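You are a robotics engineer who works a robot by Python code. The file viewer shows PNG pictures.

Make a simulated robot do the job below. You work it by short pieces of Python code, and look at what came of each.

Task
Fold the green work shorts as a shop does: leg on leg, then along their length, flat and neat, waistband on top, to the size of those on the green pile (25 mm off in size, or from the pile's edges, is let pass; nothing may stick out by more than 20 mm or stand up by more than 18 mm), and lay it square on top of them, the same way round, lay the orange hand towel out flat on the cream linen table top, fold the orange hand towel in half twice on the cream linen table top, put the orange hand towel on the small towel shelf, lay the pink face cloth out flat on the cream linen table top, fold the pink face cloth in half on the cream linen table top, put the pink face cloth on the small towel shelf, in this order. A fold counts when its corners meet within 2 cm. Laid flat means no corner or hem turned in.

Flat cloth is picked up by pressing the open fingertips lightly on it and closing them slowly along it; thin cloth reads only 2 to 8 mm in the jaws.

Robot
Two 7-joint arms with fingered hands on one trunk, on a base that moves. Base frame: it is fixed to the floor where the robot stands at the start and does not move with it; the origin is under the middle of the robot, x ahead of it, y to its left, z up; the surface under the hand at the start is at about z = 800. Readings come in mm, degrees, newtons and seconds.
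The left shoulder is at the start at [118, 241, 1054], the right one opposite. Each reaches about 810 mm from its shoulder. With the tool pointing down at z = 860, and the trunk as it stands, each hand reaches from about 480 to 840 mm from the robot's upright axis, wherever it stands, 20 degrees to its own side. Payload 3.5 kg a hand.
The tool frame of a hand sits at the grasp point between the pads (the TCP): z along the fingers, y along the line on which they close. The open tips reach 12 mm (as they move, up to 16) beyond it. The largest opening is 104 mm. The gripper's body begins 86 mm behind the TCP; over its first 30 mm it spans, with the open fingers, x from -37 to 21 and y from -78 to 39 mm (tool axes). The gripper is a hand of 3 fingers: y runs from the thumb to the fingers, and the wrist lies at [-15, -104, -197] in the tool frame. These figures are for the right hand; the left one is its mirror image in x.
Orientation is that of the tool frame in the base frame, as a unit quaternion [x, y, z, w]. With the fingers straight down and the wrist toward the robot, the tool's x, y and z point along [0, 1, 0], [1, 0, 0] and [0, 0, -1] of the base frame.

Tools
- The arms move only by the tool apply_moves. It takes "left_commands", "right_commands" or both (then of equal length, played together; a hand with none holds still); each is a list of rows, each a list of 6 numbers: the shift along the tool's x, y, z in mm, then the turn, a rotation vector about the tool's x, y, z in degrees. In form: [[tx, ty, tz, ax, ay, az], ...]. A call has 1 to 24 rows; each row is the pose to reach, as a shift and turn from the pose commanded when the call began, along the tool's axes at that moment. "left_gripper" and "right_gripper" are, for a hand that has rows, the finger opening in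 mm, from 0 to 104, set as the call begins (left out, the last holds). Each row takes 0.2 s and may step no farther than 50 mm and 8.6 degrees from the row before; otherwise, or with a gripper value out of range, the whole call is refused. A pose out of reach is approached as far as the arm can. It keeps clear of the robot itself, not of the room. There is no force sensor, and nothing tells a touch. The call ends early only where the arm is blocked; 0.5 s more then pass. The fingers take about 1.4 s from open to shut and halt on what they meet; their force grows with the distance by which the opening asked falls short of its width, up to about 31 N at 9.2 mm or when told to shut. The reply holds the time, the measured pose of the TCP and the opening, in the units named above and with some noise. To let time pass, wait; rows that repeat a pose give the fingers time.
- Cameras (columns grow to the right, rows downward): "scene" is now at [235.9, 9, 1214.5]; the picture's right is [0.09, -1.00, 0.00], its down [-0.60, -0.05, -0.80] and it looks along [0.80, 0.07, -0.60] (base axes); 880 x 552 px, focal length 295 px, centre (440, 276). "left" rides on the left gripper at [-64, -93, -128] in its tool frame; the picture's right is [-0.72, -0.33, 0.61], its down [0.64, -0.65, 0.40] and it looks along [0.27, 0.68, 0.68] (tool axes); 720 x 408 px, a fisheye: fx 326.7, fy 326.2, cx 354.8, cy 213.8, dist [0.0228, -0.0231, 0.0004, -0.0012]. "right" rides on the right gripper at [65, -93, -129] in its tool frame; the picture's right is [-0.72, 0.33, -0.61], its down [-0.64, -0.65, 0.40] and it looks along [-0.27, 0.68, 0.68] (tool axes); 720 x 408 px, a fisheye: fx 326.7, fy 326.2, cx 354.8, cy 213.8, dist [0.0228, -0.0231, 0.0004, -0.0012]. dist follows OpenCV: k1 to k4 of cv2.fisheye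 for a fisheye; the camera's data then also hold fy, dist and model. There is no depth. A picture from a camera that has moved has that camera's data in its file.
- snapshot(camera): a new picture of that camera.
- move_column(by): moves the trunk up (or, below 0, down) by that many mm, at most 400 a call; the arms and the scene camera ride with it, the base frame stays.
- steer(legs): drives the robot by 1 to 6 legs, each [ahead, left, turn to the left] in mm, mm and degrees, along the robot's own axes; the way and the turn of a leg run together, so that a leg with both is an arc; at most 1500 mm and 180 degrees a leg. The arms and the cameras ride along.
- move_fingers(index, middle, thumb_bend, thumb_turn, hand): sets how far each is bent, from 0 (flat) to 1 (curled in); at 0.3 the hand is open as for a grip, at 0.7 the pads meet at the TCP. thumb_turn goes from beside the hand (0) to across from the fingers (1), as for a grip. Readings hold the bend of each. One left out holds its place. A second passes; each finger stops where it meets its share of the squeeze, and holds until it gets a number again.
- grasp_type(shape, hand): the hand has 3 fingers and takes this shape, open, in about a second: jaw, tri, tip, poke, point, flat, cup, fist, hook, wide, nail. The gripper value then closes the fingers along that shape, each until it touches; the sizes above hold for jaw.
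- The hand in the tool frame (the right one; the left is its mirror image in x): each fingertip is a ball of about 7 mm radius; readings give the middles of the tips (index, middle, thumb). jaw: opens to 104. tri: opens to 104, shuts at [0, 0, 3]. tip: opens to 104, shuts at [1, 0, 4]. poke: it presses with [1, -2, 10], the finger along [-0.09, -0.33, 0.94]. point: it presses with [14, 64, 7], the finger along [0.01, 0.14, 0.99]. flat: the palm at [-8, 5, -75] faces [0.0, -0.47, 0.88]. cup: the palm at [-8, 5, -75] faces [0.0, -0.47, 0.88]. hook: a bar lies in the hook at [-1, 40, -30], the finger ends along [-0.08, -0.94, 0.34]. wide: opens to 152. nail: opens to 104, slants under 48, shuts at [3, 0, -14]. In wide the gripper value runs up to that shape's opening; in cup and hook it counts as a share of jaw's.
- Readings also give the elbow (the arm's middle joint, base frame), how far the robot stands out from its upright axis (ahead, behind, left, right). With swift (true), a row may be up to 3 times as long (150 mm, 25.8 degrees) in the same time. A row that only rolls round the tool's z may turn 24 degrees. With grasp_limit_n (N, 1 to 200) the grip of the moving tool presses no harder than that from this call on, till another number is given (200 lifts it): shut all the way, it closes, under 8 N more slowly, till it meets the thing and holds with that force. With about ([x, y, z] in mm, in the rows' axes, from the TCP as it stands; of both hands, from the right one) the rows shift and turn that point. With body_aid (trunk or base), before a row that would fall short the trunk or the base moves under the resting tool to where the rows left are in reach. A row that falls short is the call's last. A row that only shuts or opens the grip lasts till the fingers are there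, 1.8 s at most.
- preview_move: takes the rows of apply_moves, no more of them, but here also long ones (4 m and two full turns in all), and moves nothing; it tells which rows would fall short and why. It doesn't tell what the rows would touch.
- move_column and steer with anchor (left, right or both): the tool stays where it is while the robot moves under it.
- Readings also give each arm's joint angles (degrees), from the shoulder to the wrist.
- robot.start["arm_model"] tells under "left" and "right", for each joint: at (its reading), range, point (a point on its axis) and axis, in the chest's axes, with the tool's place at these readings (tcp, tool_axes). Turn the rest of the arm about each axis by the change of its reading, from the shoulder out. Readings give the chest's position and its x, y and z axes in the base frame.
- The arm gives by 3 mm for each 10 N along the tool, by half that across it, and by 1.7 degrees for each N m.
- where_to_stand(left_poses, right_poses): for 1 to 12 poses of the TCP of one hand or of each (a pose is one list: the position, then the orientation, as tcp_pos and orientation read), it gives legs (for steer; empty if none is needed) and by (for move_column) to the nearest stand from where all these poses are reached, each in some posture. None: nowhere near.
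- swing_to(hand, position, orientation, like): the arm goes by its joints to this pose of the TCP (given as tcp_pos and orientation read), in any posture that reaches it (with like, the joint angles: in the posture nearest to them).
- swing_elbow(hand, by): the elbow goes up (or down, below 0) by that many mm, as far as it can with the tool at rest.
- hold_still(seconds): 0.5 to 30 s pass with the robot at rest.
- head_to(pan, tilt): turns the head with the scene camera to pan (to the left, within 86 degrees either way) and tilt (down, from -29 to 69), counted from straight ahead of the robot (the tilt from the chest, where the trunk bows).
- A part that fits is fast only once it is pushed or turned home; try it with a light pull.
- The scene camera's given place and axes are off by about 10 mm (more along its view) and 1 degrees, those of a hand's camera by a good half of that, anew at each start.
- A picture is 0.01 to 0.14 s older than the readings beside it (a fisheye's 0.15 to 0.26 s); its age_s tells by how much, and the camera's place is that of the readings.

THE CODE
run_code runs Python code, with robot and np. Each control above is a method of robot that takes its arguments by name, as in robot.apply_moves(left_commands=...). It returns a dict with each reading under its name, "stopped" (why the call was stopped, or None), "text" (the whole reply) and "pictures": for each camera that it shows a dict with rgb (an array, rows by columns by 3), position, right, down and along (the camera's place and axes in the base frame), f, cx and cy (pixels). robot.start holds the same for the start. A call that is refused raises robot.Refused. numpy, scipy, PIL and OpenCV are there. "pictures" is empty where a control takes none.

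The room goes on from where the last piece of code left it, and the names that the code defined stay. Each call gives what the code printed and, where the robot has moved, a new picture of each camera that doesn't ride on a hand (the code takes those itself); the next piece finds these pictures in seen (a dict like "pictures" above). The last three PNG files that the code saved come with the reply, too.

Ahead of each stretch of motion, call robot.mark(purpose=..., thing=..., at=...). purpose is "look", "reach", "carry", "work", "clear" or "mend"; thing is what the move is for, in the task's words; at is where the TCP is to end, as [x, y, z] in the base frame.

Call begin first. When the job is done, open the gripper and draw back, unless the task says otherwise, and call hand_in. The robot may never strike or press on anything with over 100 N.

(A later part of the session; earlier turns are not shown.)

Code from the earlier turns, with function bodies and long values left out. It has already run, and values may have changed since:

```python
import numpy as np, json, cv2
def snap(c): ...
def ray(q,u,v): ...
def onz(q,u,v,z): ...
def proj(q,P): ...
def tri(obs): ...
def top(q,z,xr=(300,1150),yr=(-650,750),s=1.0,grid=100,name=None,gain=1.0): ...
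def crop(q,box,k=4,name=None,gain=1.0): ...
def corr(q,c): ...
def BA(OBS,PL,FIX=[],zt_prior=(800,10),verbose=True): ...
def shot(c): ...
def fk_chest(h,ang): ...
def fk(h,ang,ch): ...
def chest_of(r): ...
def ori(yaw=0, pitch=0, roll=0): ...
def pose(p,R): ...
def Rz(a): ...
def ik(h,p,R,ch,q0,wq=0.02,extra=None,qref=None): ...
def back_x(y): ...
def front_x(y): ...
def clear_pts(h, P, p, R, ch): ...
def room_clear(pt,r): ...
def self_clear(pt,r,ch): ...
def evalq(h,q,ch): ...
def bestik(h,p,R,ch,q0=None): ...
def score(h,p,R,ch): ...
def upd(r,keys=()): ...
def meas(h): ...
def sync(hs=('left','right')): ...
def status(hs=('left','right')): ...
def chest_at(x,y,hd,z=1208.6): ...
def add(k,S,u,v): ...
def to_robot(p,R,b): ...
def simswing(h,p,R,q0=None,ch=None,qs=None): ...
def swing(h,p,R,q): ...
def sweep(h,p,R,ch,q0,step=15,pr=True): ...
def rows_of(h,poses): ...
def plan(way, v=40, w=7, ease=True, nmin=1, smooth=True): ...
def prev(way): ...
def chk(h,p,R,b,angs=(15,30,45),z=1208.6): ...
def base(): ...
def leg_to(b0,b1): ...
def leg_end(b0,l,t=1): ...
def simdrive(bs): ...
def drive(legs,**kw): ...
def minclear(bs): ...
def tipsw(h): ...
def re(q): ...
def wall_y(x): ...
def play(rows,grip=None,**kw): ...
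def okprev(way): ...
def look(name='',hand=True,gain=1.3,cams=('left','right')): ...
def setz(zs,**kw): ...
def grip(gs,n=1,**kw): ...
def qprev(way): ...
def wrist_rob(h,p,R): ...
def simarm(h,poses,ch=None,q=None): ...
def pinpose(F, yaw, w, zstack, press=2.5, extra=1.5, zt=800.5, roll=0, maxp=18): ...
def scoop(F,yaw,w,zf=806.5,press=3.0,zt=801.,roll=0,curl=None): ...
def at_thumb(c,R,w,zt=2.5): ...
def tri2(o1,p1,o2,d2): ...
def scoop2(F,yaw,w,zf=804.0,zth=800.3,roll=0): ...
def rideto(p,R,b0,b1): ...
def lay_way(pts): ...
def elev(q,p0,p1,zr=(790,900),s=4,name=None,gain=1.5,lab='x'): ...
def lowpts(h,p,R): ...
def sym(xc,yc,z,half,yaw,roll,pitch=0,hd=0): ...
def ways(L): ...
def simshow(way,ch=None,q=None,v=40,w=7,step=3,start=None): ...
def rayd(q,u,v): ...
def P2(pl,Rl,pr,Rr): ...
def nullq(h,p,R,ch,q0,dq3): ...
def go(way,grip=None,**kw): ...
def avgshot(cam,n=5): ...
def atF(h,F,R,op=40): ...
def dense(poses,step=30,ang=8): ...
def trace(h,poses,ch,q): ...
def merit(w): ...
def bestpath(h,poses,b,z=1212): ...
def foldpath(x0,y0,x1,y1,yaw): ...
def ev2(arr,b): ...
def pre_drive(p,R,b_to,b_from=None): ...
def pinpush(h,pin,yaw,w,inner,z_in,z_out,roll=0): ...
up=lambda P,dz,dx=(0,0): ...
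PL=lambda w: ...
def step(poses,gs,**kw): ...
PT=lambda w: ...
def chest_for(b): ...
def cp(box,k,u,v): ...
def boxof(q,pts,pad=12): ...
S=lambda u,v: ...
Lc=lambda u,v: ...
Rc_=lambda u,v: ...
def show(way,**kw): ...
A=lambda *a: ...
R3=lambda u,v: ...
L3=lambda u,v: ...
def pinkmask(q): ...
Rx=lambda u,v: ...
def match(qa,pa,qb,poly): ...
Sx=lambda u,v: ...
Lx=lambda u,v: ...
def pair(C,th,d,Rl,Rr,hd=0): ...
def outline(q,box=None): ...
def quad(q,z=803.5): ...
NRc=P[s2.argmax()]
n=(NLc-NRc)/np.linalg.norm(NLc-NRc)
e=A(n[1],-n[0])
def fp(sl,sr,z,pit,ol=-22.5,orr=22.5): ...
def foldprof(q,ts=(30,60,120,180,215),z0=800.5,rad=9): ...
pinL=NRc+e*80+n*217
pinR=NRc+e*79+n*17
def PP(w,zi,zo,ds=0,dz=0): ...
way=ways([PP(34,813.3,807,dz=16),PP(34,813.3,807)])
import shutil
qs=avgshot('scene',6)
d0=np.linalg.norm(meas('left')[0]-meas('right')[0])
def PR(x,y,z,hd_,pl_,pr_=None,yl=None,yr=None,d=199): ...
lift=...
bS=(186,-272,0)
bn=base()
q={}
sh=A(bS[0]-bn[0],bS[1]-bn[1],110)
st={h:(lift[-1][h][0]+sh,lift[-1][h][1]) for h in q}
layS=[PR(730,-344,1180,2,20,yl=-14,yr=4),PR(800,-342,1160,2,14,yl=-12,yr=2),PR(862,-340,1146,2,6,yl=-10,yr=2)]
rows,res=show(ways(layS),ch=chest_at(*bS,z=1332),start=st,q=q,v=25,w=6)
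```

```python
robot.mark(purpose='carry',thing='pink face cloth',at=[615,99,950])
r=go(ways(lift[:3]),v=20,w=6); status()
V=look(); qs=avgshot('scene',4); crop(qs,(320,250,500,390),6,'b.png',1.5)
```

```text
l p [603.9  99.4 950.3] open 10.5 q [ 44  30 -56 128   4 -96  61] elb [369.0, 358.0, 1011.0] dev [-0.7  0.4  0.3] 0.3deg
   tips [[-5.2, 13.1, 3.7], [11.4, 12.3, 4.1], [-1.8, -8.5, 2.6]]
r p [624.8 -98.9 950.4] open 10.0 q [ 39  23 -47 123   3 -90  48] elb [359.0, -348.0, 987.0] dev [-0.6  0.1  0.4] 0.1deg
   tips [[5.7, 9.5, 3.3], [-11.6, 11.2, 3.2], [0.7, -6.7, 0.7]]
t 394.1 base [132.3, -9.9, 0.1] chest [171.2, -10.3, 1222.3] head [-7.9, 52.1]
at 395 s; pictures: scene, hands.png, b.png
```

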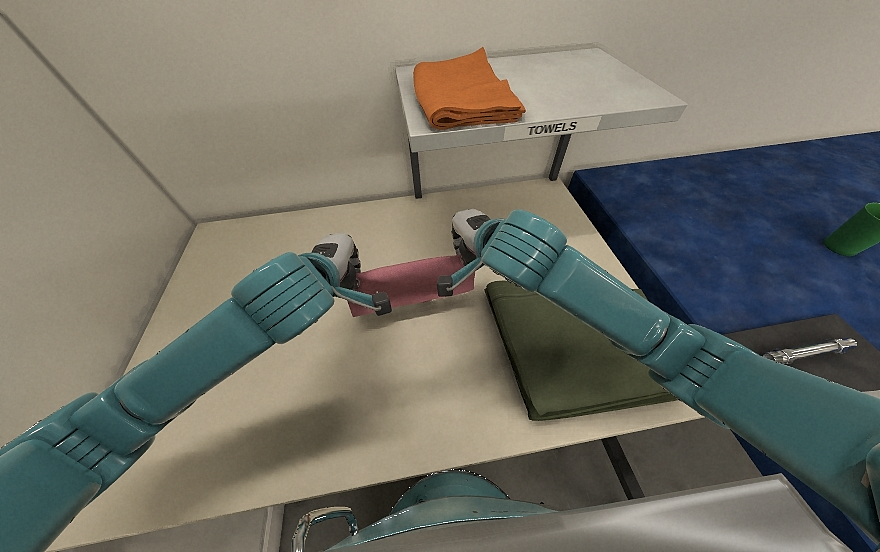

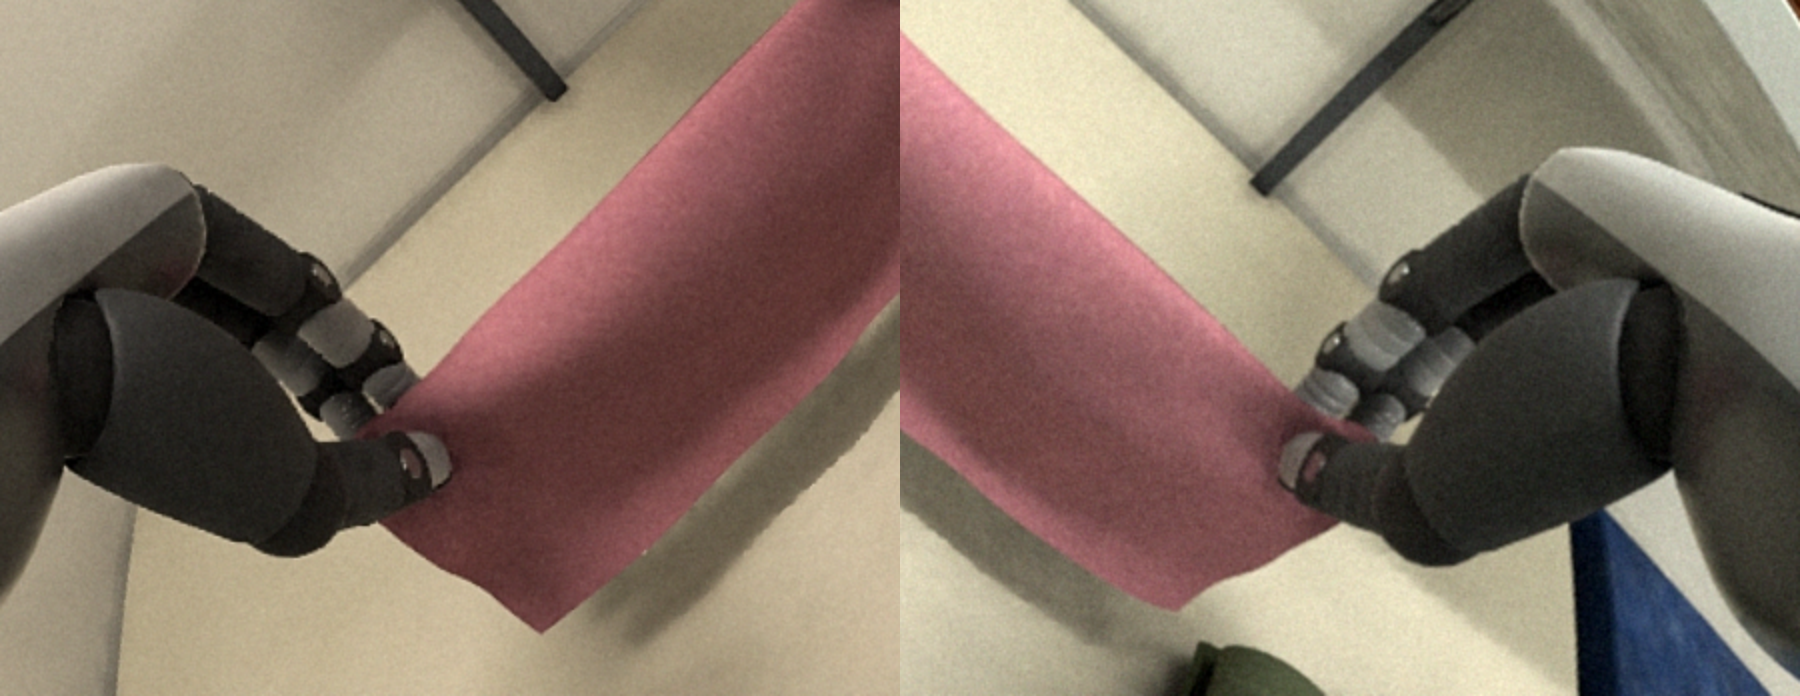

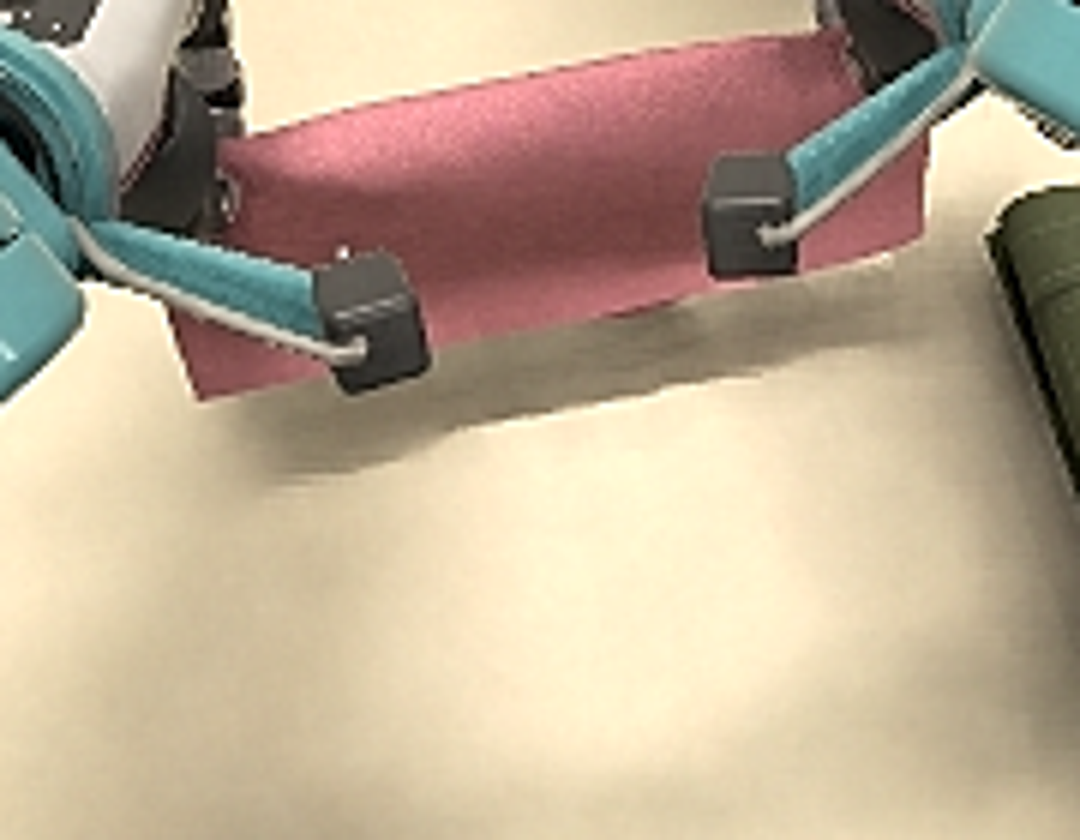

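```python
robot.mark(purpose='carry',thing='pink face cloth',at=[672,-245,1185])
r=go(ways(lift[3:]),v=24,w=6)
r=upd(robot.move_column(by=110)); sync(); print(r['stopped']); status()
legs=simdrive([bS])
```

```text
None
l p [ 618.2   17.2 1183.6] open 8.8 q [ 41   7 -40 125  -1 -94  32] elb [372.0, 249.0, 1109.1] dev [0. 0. 0.] 0.0deg
   tips [[-5.8, 13.2, 4.7], [11.4, 12.3, 4.1], [-4.7, -6.7, 2.0]]
r p [ 625.2 -181.3 1184. ] open 10.0 q [ 35  26 -24 134  12 -91  32] elb [336.0, -374.0, 1112.0] dev [0. 0. 0.] 0.0deg
   tips [[5.7, 9.5, 3.3], [-11.6, 11.2, 3.2], [0.7, -6.7, 0.7]]
t 399.3 base [132.3, -9.9, 0.1] chest [147.8, -10.3, 1332.8] head [-7.9, 52.1]
[[  53. -262.   -0.]] {'lshelf': 56, 'rshelf': 57}
at 399 s; pictures: scene
```

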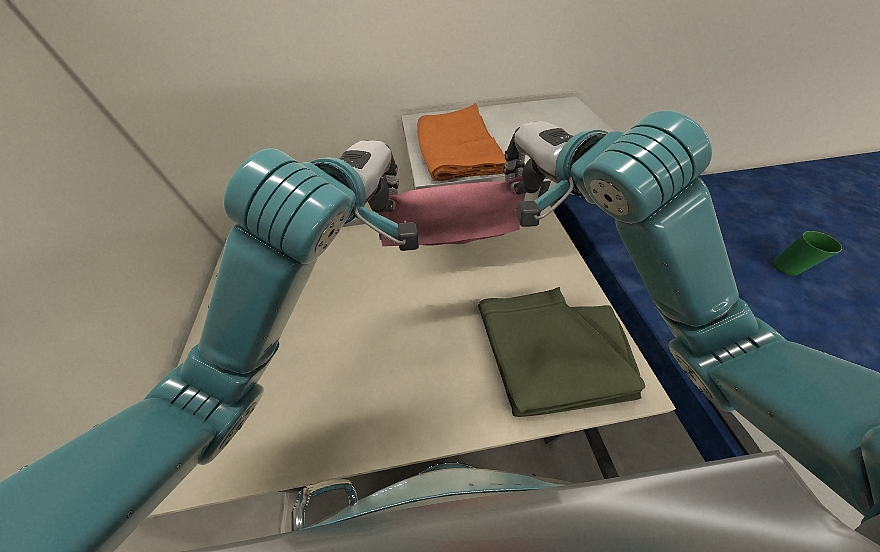

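```python
r=drive(legs); status()
V=look(); qs=avgshot('scene',8); ql=avgshot('left',4); qr=avgshot('right',4)
top(qs,1129,(660,1060),(-520,-150),2.6,50,'b.png',1.1);
```

```text
l p [ 670.7 -242.7 1185.3] open 8.8 q [ 41   7 -40 125   0 -94  33] elb [426.0, -10.0, 1110.0] dev [0. 0. 0.] 0.0deg
   tips [[-5.8, 13.2, 4.7], [11.4, 12.3, 4.1], [-4.7, -6.7, 2.0]]
r p [ 677.2 -441.4 1185.4] open 10.0 q [ 35  26 -24 134  12 -91  32] elb [388.0, -633.0, 1113.0] dev [0. 0. 0.] 0.0deg
   tips [[5.7, 9.5, 3.3], [-11.6, 11.2, 3.2], [0.7, -6.7, 0.7]]
t 403.6 base [184.0, -265.6, -0.1] chest [200.1, -268.8, 1332.9] head [-7.9, 52.1]
at 405 s; pictures: scene, hands.png, b.png
```

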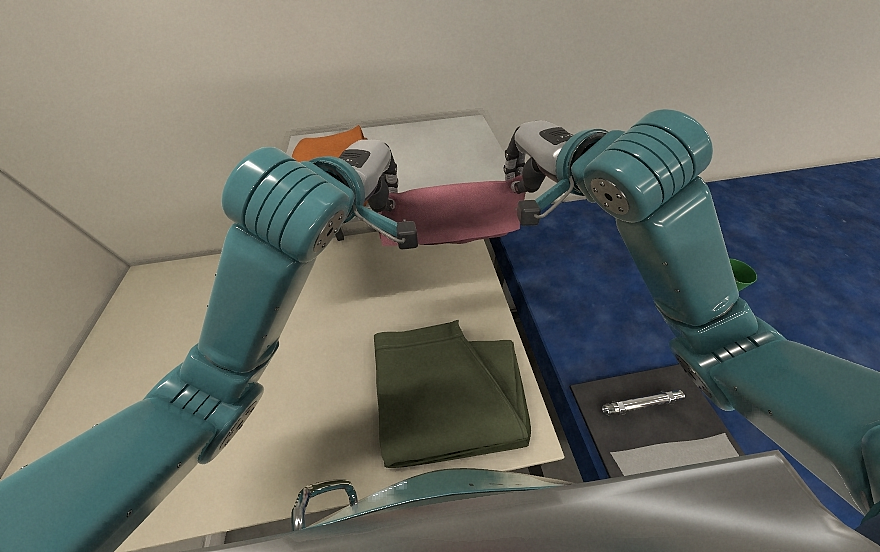

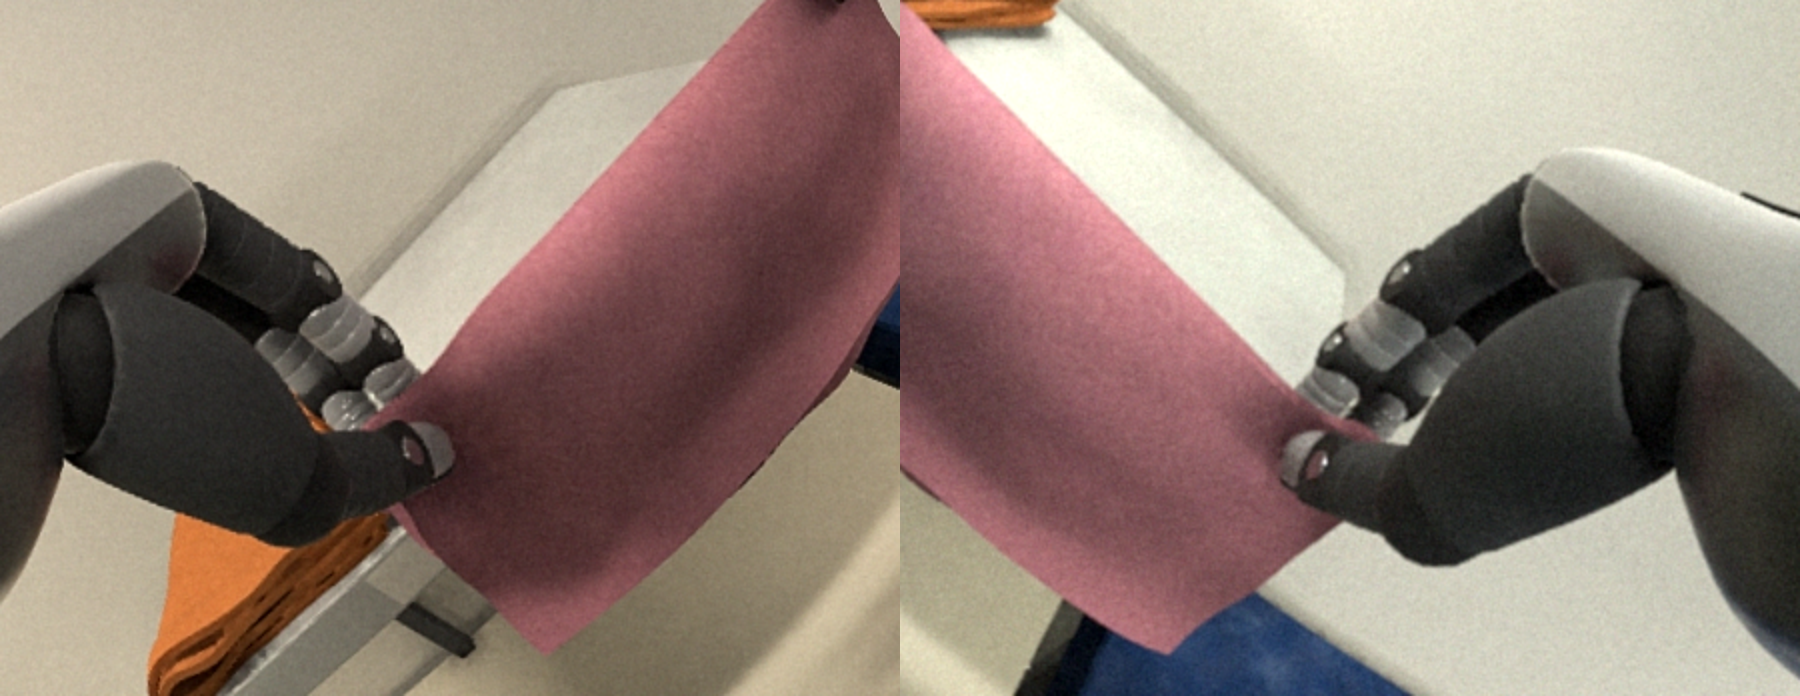

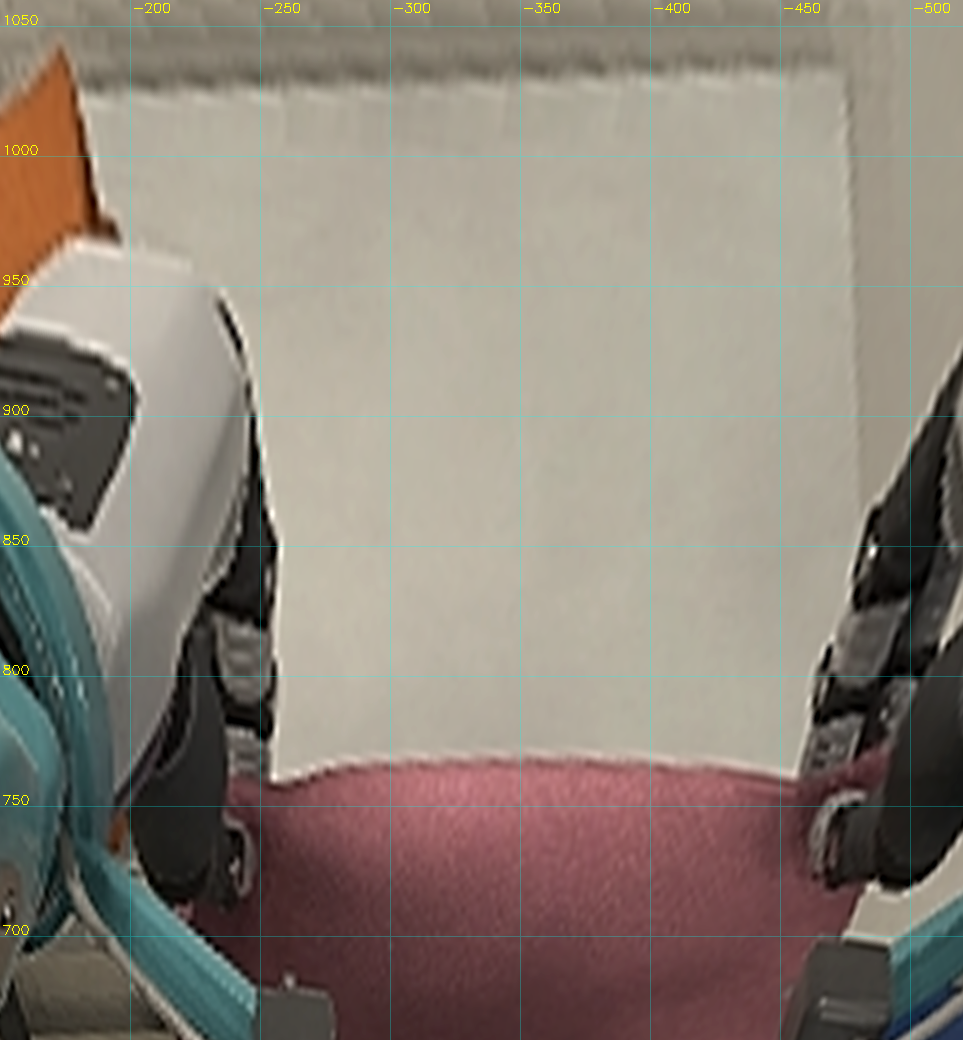

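```python
layS=[PR(735,-346,1186,2,20,yl=-12,yr=4),PR(795,-345,1168,2,13,yl=-9,yr=3),PR(830,-344,1155,2,8,yl=-7,yr=2)]
rows,res=show(ways(layS+[PR(862,-343,1146,2,3,yl=-6,yr=2)]),v=18,w=6)
robot.mark(purpose='carry',thing='pink face cloth',at=[858,-244,1146])
r=go(ways(layS),v=18,w=6); status()
V=look(); qs=avgshot('scene',6)
top(qs,1133,(660,1060),(-520,-150),2.6,50,'b.png',1.2);
```

```text
left {'shelf': 64, 'self': 93, 'lim': 13} [ 74  -9 -31  45  12 -75  24] [ 508  -92 1259]
right {'shelf': 64, 'lim': 12} [ 69   8 -29  58  21 -79  18] [ 504 -541 1234]
l p [ 826.1 -244.7 1155.8] open 7.5 q [ 69   2 -44  68  20 -80  35] elb [505.0, -42.0, 1228.0] dev [-0.4 -0.1  0.8] 0.4deg
   tips [[-6.0, 12.0, 3.8], [11.5, 10.2, 4.1], [-4.0, -8.0, 2.0]]
r p [ 833.  -443.  1154.9] open 10.0 q [ 61  13 -28  78  19 -84  22] elb [484.0, -565.0, 1195.0] dev [-0.5  0.4 -0.1] 0.2deg
   tips [[5.7, 9.5, 3.3], [-11.6, 11.2, 3.2], [0.7, -6.7, 0.7]]
t 408.0 base [184.0, -265.7, -0.1] chest [199.9, -268.9, 1332.8] head [-7.9, 52.1]
at 408 s; pictures: scene, hands.png, b.png
```

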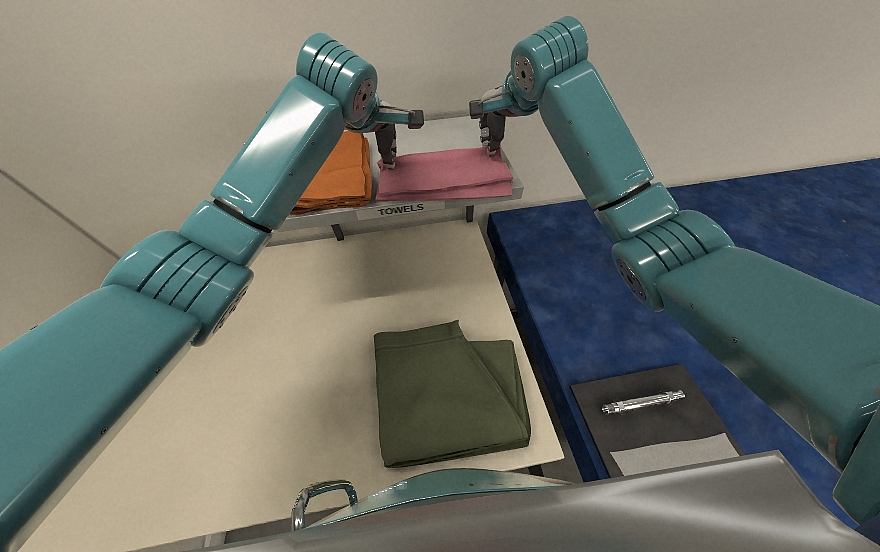

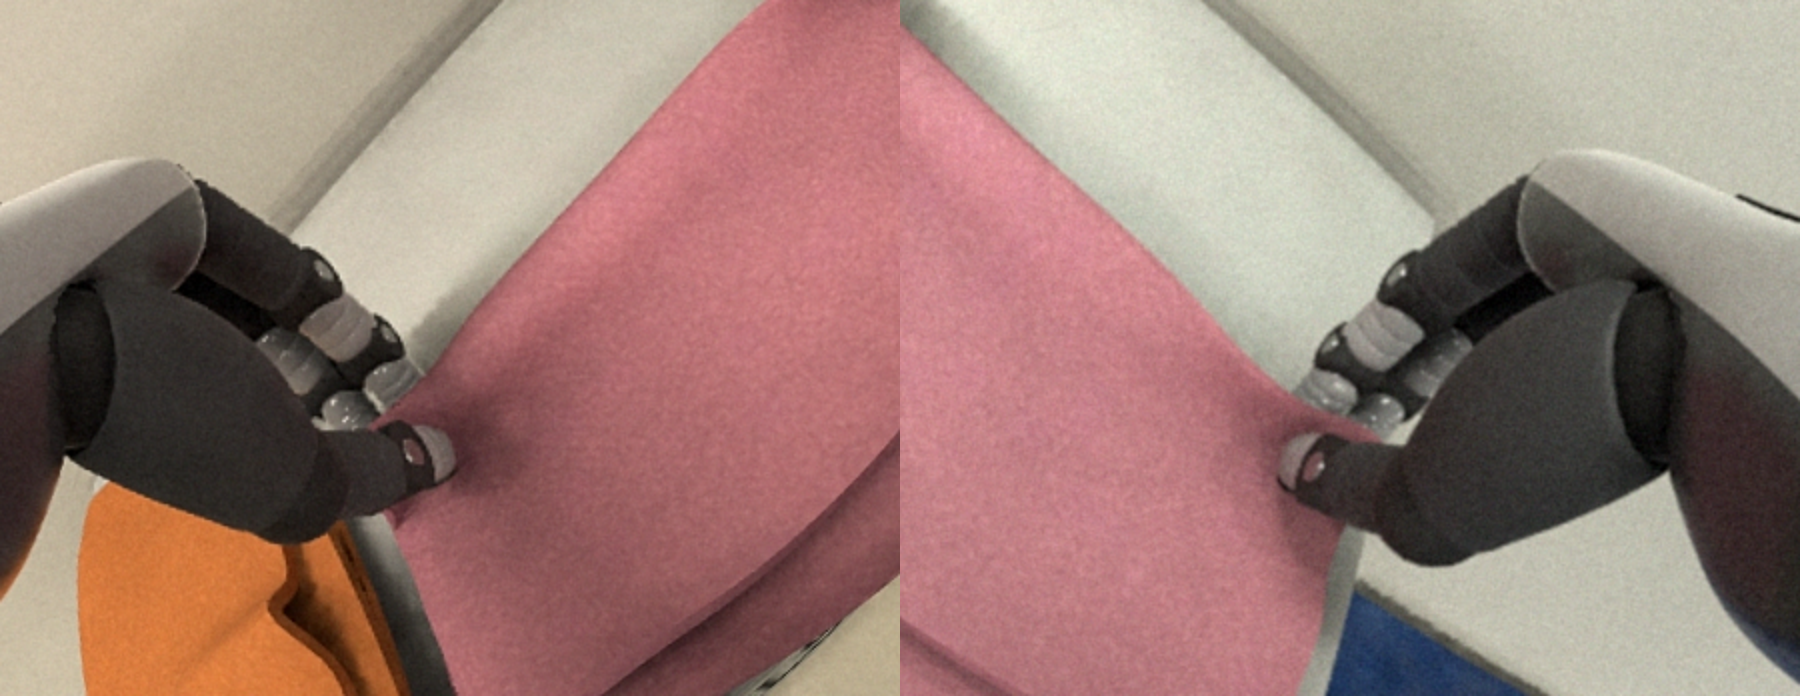

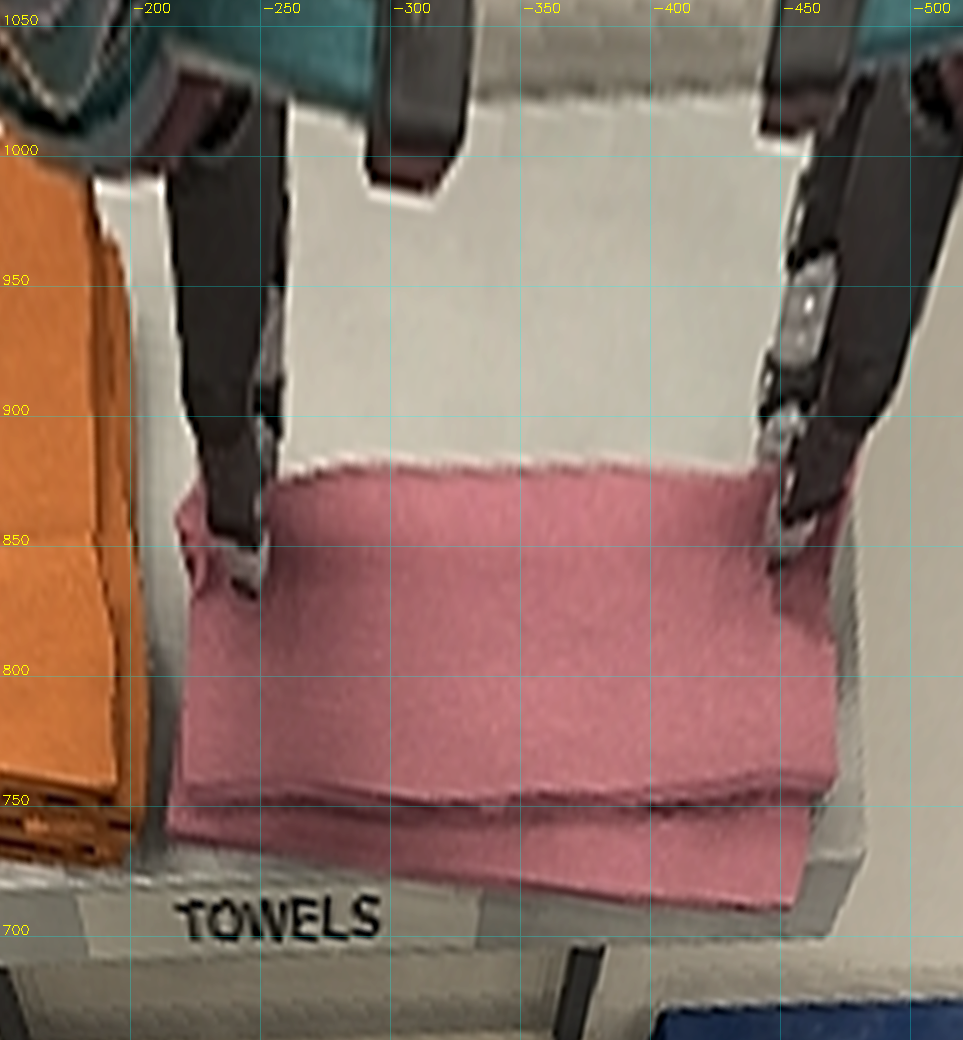

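```python
way=ways([P2((848,-243,1150),ori(-6,6,0),(862,-440,1150),ori(3,4,0)),P2((862,-242,1146),ori(-5,4,0),(882,-438,1146),ori(4,2,0))])
show(way)
r=go(way,v=14,w=6); status()
V=look(); qs=avgshot('scene',8)
top(qs,1133,(660,1060),(-520,-150),2.6,50,'b.png',1.2);
```

```text
left {'shelf': 64, 'self': 99, 'lim': 17} [ 77  -5 -43  45  22 -72  30] [ 513  -76 1269]
right {'shelf': 65, 'lim': 28} [ 74   6 -29  47  22 -74  13] [ 512 -526 1258]
l p [ 861.  -242.4 1147.6] open 7.5 q [ 78  -3 -50  46  28 -71  33] elb [516.0, -68.0, 1275.0] dev [-1.  -0.4  1.6] 0.4deg
   tips [[-5.3, 11.8, 4.3], [11.5, 10.2, 4.1], [-2.4, -8.8, 1.9]]
r p [ 880.8 -438.  1147.6] open 10.0 q [ 74   6 -28  47  22 -74  13] elb [512.0, -526.0, 1258.0] dev [-1.2  0.   1.6] 0.1deg
   tips [[5.7, 9.5, 3.3], [-11.6, 11.2, 3.2], [0.7, -6.7, 0.7]]
t 409.8 base [183.9, -265.7, -0.1] chest [199.0, -268.6, 1332.7] head [-7.9, 52.1]
at 410 s; pictures: scene, hands.png, b.png
```

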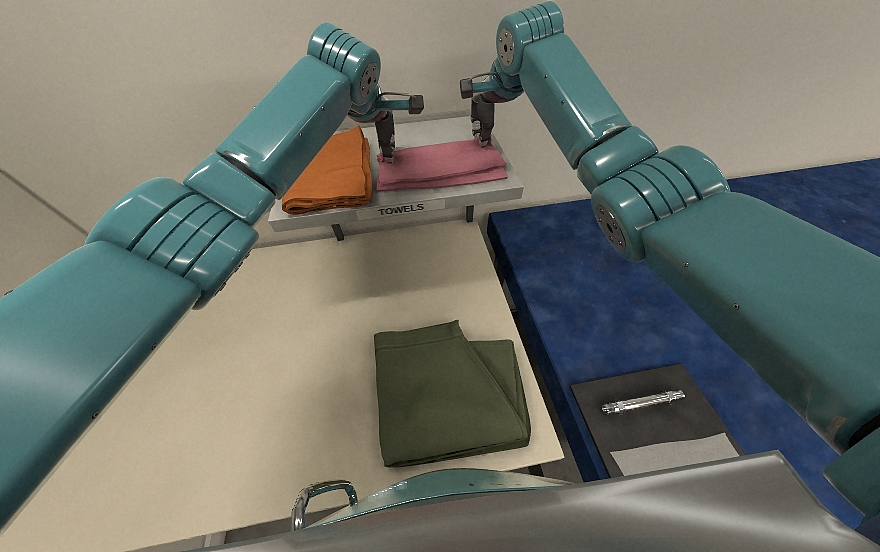

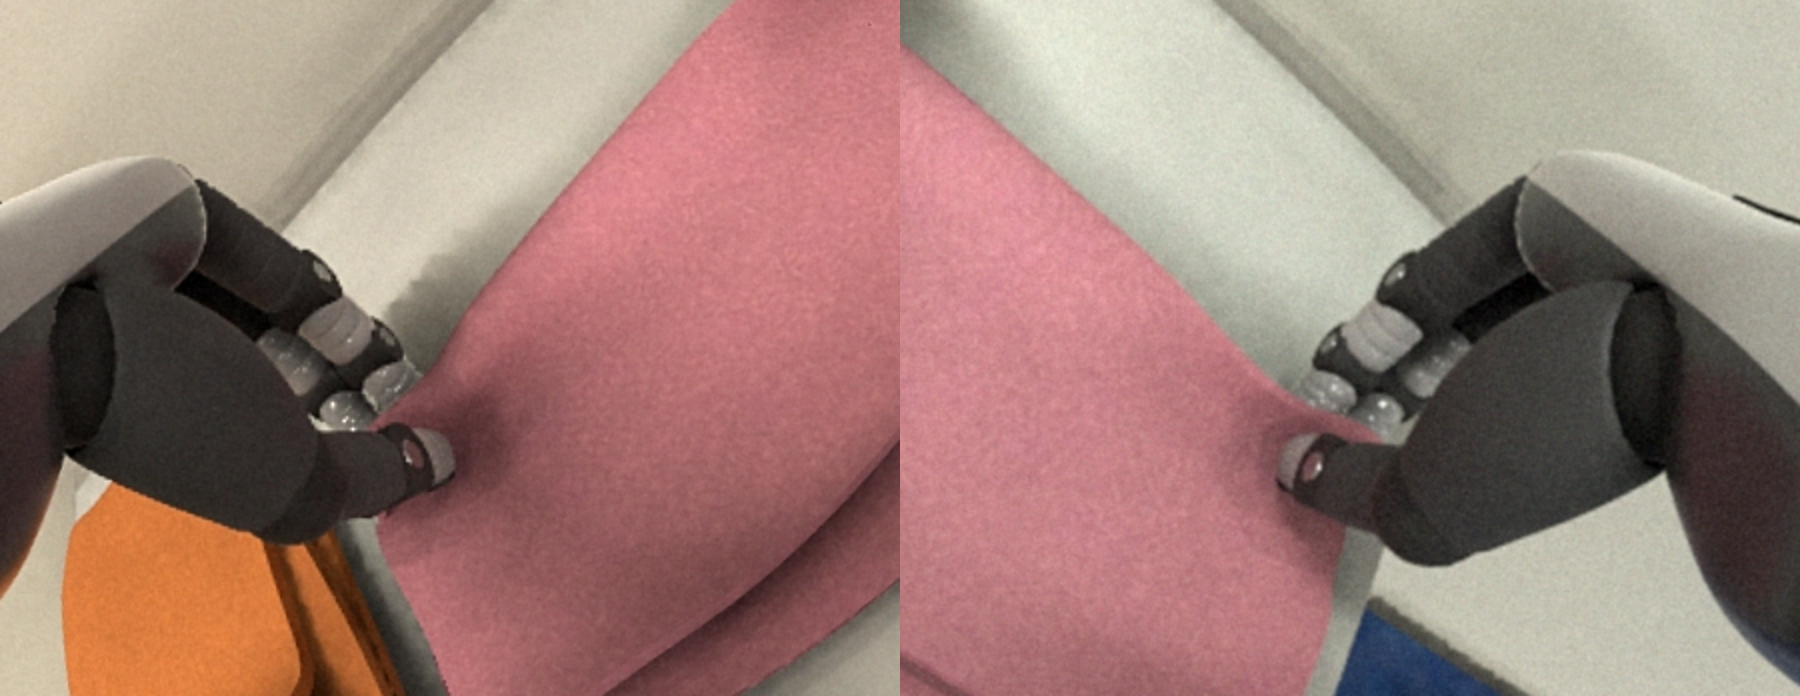

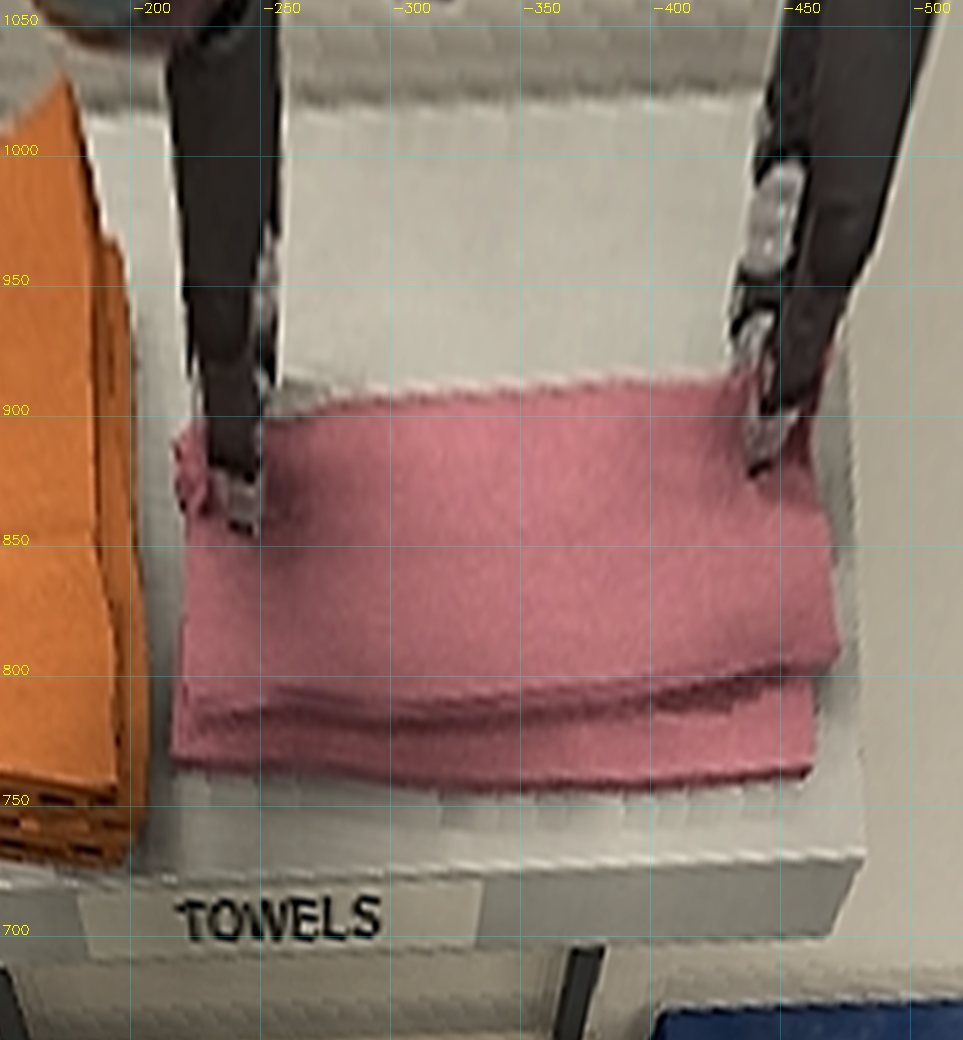

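```python
tl=tipsw('left')[2]; tr=tipsw('right')[2]; print(tl,tr)
robot.mark(purpose='clear',thing='pink face cloth',at=[870,-242,1150])
w0={'left':[pinpush('left',(tl[0]-3,tl[1]),-5,26,'thumb',1145.5,1147)],'right':[pinpush('right',(tr[0]-3,tr[1]),4,26,'thumb',1145.5,1147)]}
w1={'left':[pinpush('left',(tl[0]-5,tl[1]),-5,46,'thumb',1147,1153)],'right':[pinpush('right',(tr[0]-5,tr[1]),4,46,'thumb',1147,1153)]}
show({h:w0[h]+w1[h] for h in w0})
r=go(w0,grip={'left':26,'right':26},v=10,w=5)
r=go(w1,grip={'left':46,'right':46},v=10,w=5); status()
V=look(); qs=avgshot('scene',8)
top(qs,1133,(660,1060),(-520,-150),2.6,50,'b.png',1.2);
```

```text
[ 852.1915055  -244.02012844 1145.03180833] [ 874.09681151 -437.75383079 1146.66369622]
left {'shelf': 70, 'self': 97, 'lim': 17} [ 80  -6 -50  39  27 -66  32] [ 515  -80 1287]
right {'back': 118, 'shelf': 70, 'lim': 28} [ 74   5 -28  45  21 -68  13] [ 512 -524 1259]
l p [ 876.9 -247.3 1153.7] open 49.5 q [ 81  -4 -53  41  30 -66  34] elb [517.0, -75.0, 1288.0] dev [-0.1 -0.7  0.4] 0.3deg
   tips [[-5.7, 29.6, 3.9], [10.3, 29.8, 4.0], [0.9, -36.8, 3.4]]
r p [ 898.9 -435.6 1153.9] open 49.0 q [ 74   5 -28  46  21 -69  13] elb [513.0, -524.0, 1260.0] dev [-0.1  0.1  0.6] 0.4deg
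   tips [[5.6, 29.5, 3.9], [-11.6, 29.5, 4.0], [0.3, -37.4, 3.5]]
t 411.4 base [184.0, -265.7, -0.1] chest [200.0, -268.7, 1332.7] head [-7.9, 52.1]
at 411 s; pictures: scene, hands.png, b.png
```

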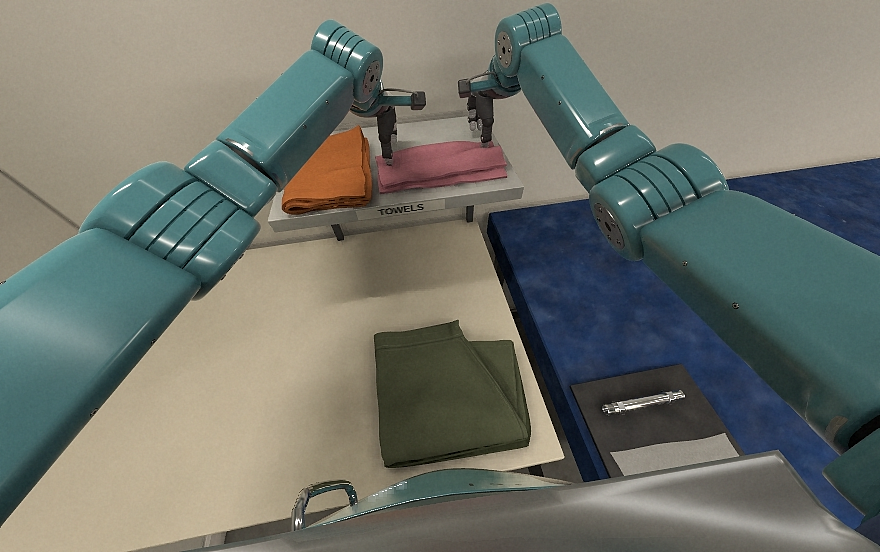

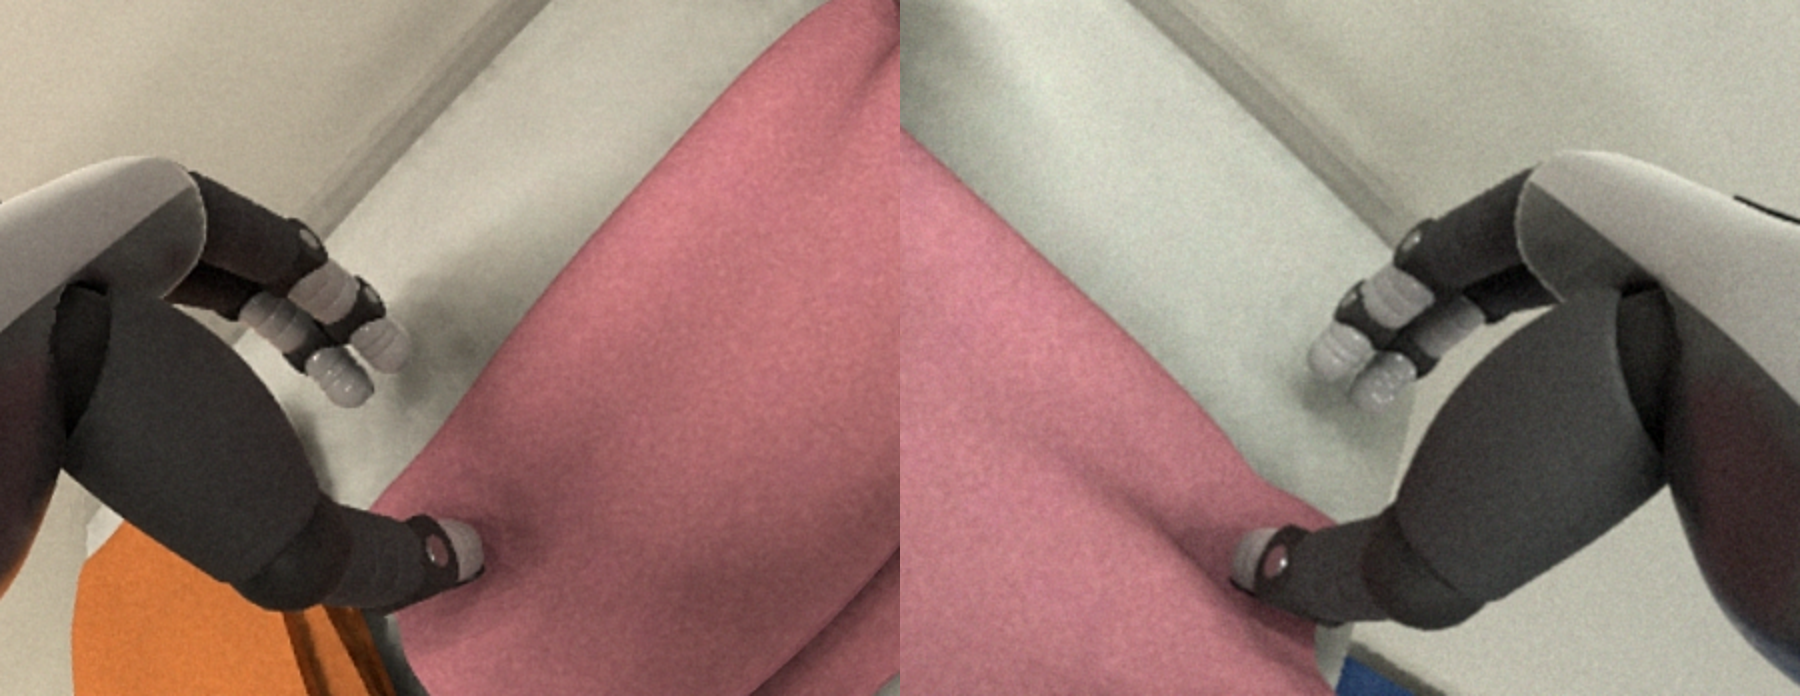

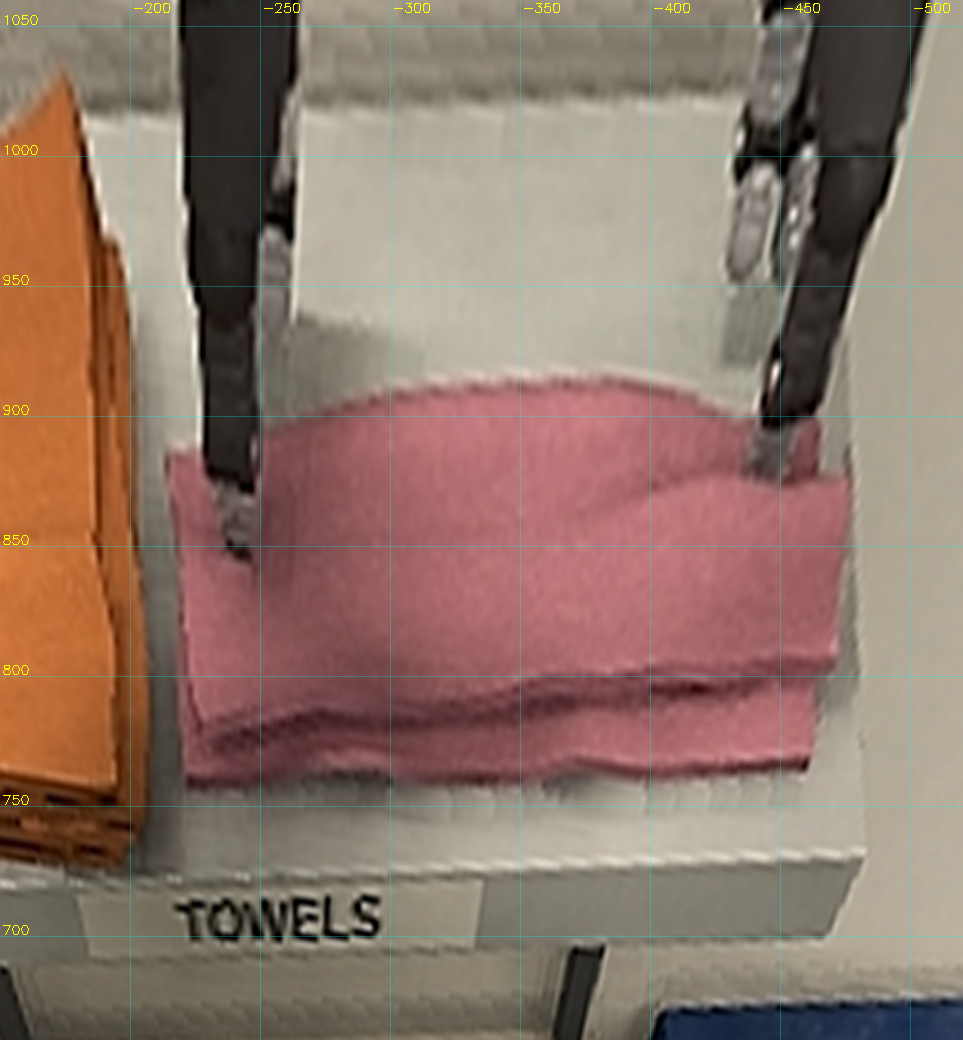

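```python
robot.mark(purpose='mend',thing='pink face cloth',at=[795,-440,1180])
way={'left':[(A(872,-247,1180),ori(-5,6,0)),(A(830,-247,1190),ori(-4,7,0)),(A(785,-247,1184),ori(-3,8,0))],'right':[(A(895,-436,1182),ori(4,6,0)),(A(845,-438,1194),ori(3,7,0)),(A(792,-440,1184),ori(2,8,0))]}
show(way)
r=go(way,v=22,w=5); status()
V=look(); qs=avgshot('scene',8); ql=avgshot('left',6); qr=avgshot('right',6)
top(qs,1133,(660,1060),(-520,-150),2.6,50,'b.png',1.2);
```

```text
left {'shelf': 86, 'self': 98, 'lim': 18} [ 74   7 -55  81  26 -90  49] [ 512  -15 1248]
right {'back': 118, 'shelf': 87, 'lim': 21} [ 59  15 -27  91  20 -94  25] [ 478 -576 1189]
l p [ 784.5 -246.8 1183.9] open 47.0 q [ 79  11 -64  82  34 -86  56] elb [517.0, 2.0, 1274.0] dev [-0.5  0.2 -0.1] 0.2deg
   tips [[-5.7, 29.6, 3.9], [10.3, 29.8, 4.0], [0.1, -31.3, 3.1]]
r p [ 792.1 -439.8 1183.6] open 46.5 q [ 59  15 -27  91  19 -94  25] elb [477.0, -574.0, 1187.0] dev [ 0.1  0.2 -0.4] 0.1deg
   tips [[5.6, 29.5, 3.9], [-11.6, 29.5, 4.0], [-0.2, -32.8, 3.4]]
t 413.5 base [184.0, -265.7, -0.1] chest [200.0, -268.6, 1332.6] head [-7.9, 52.1]
at 413 s; pictures: scene, hands.png, b.png
```

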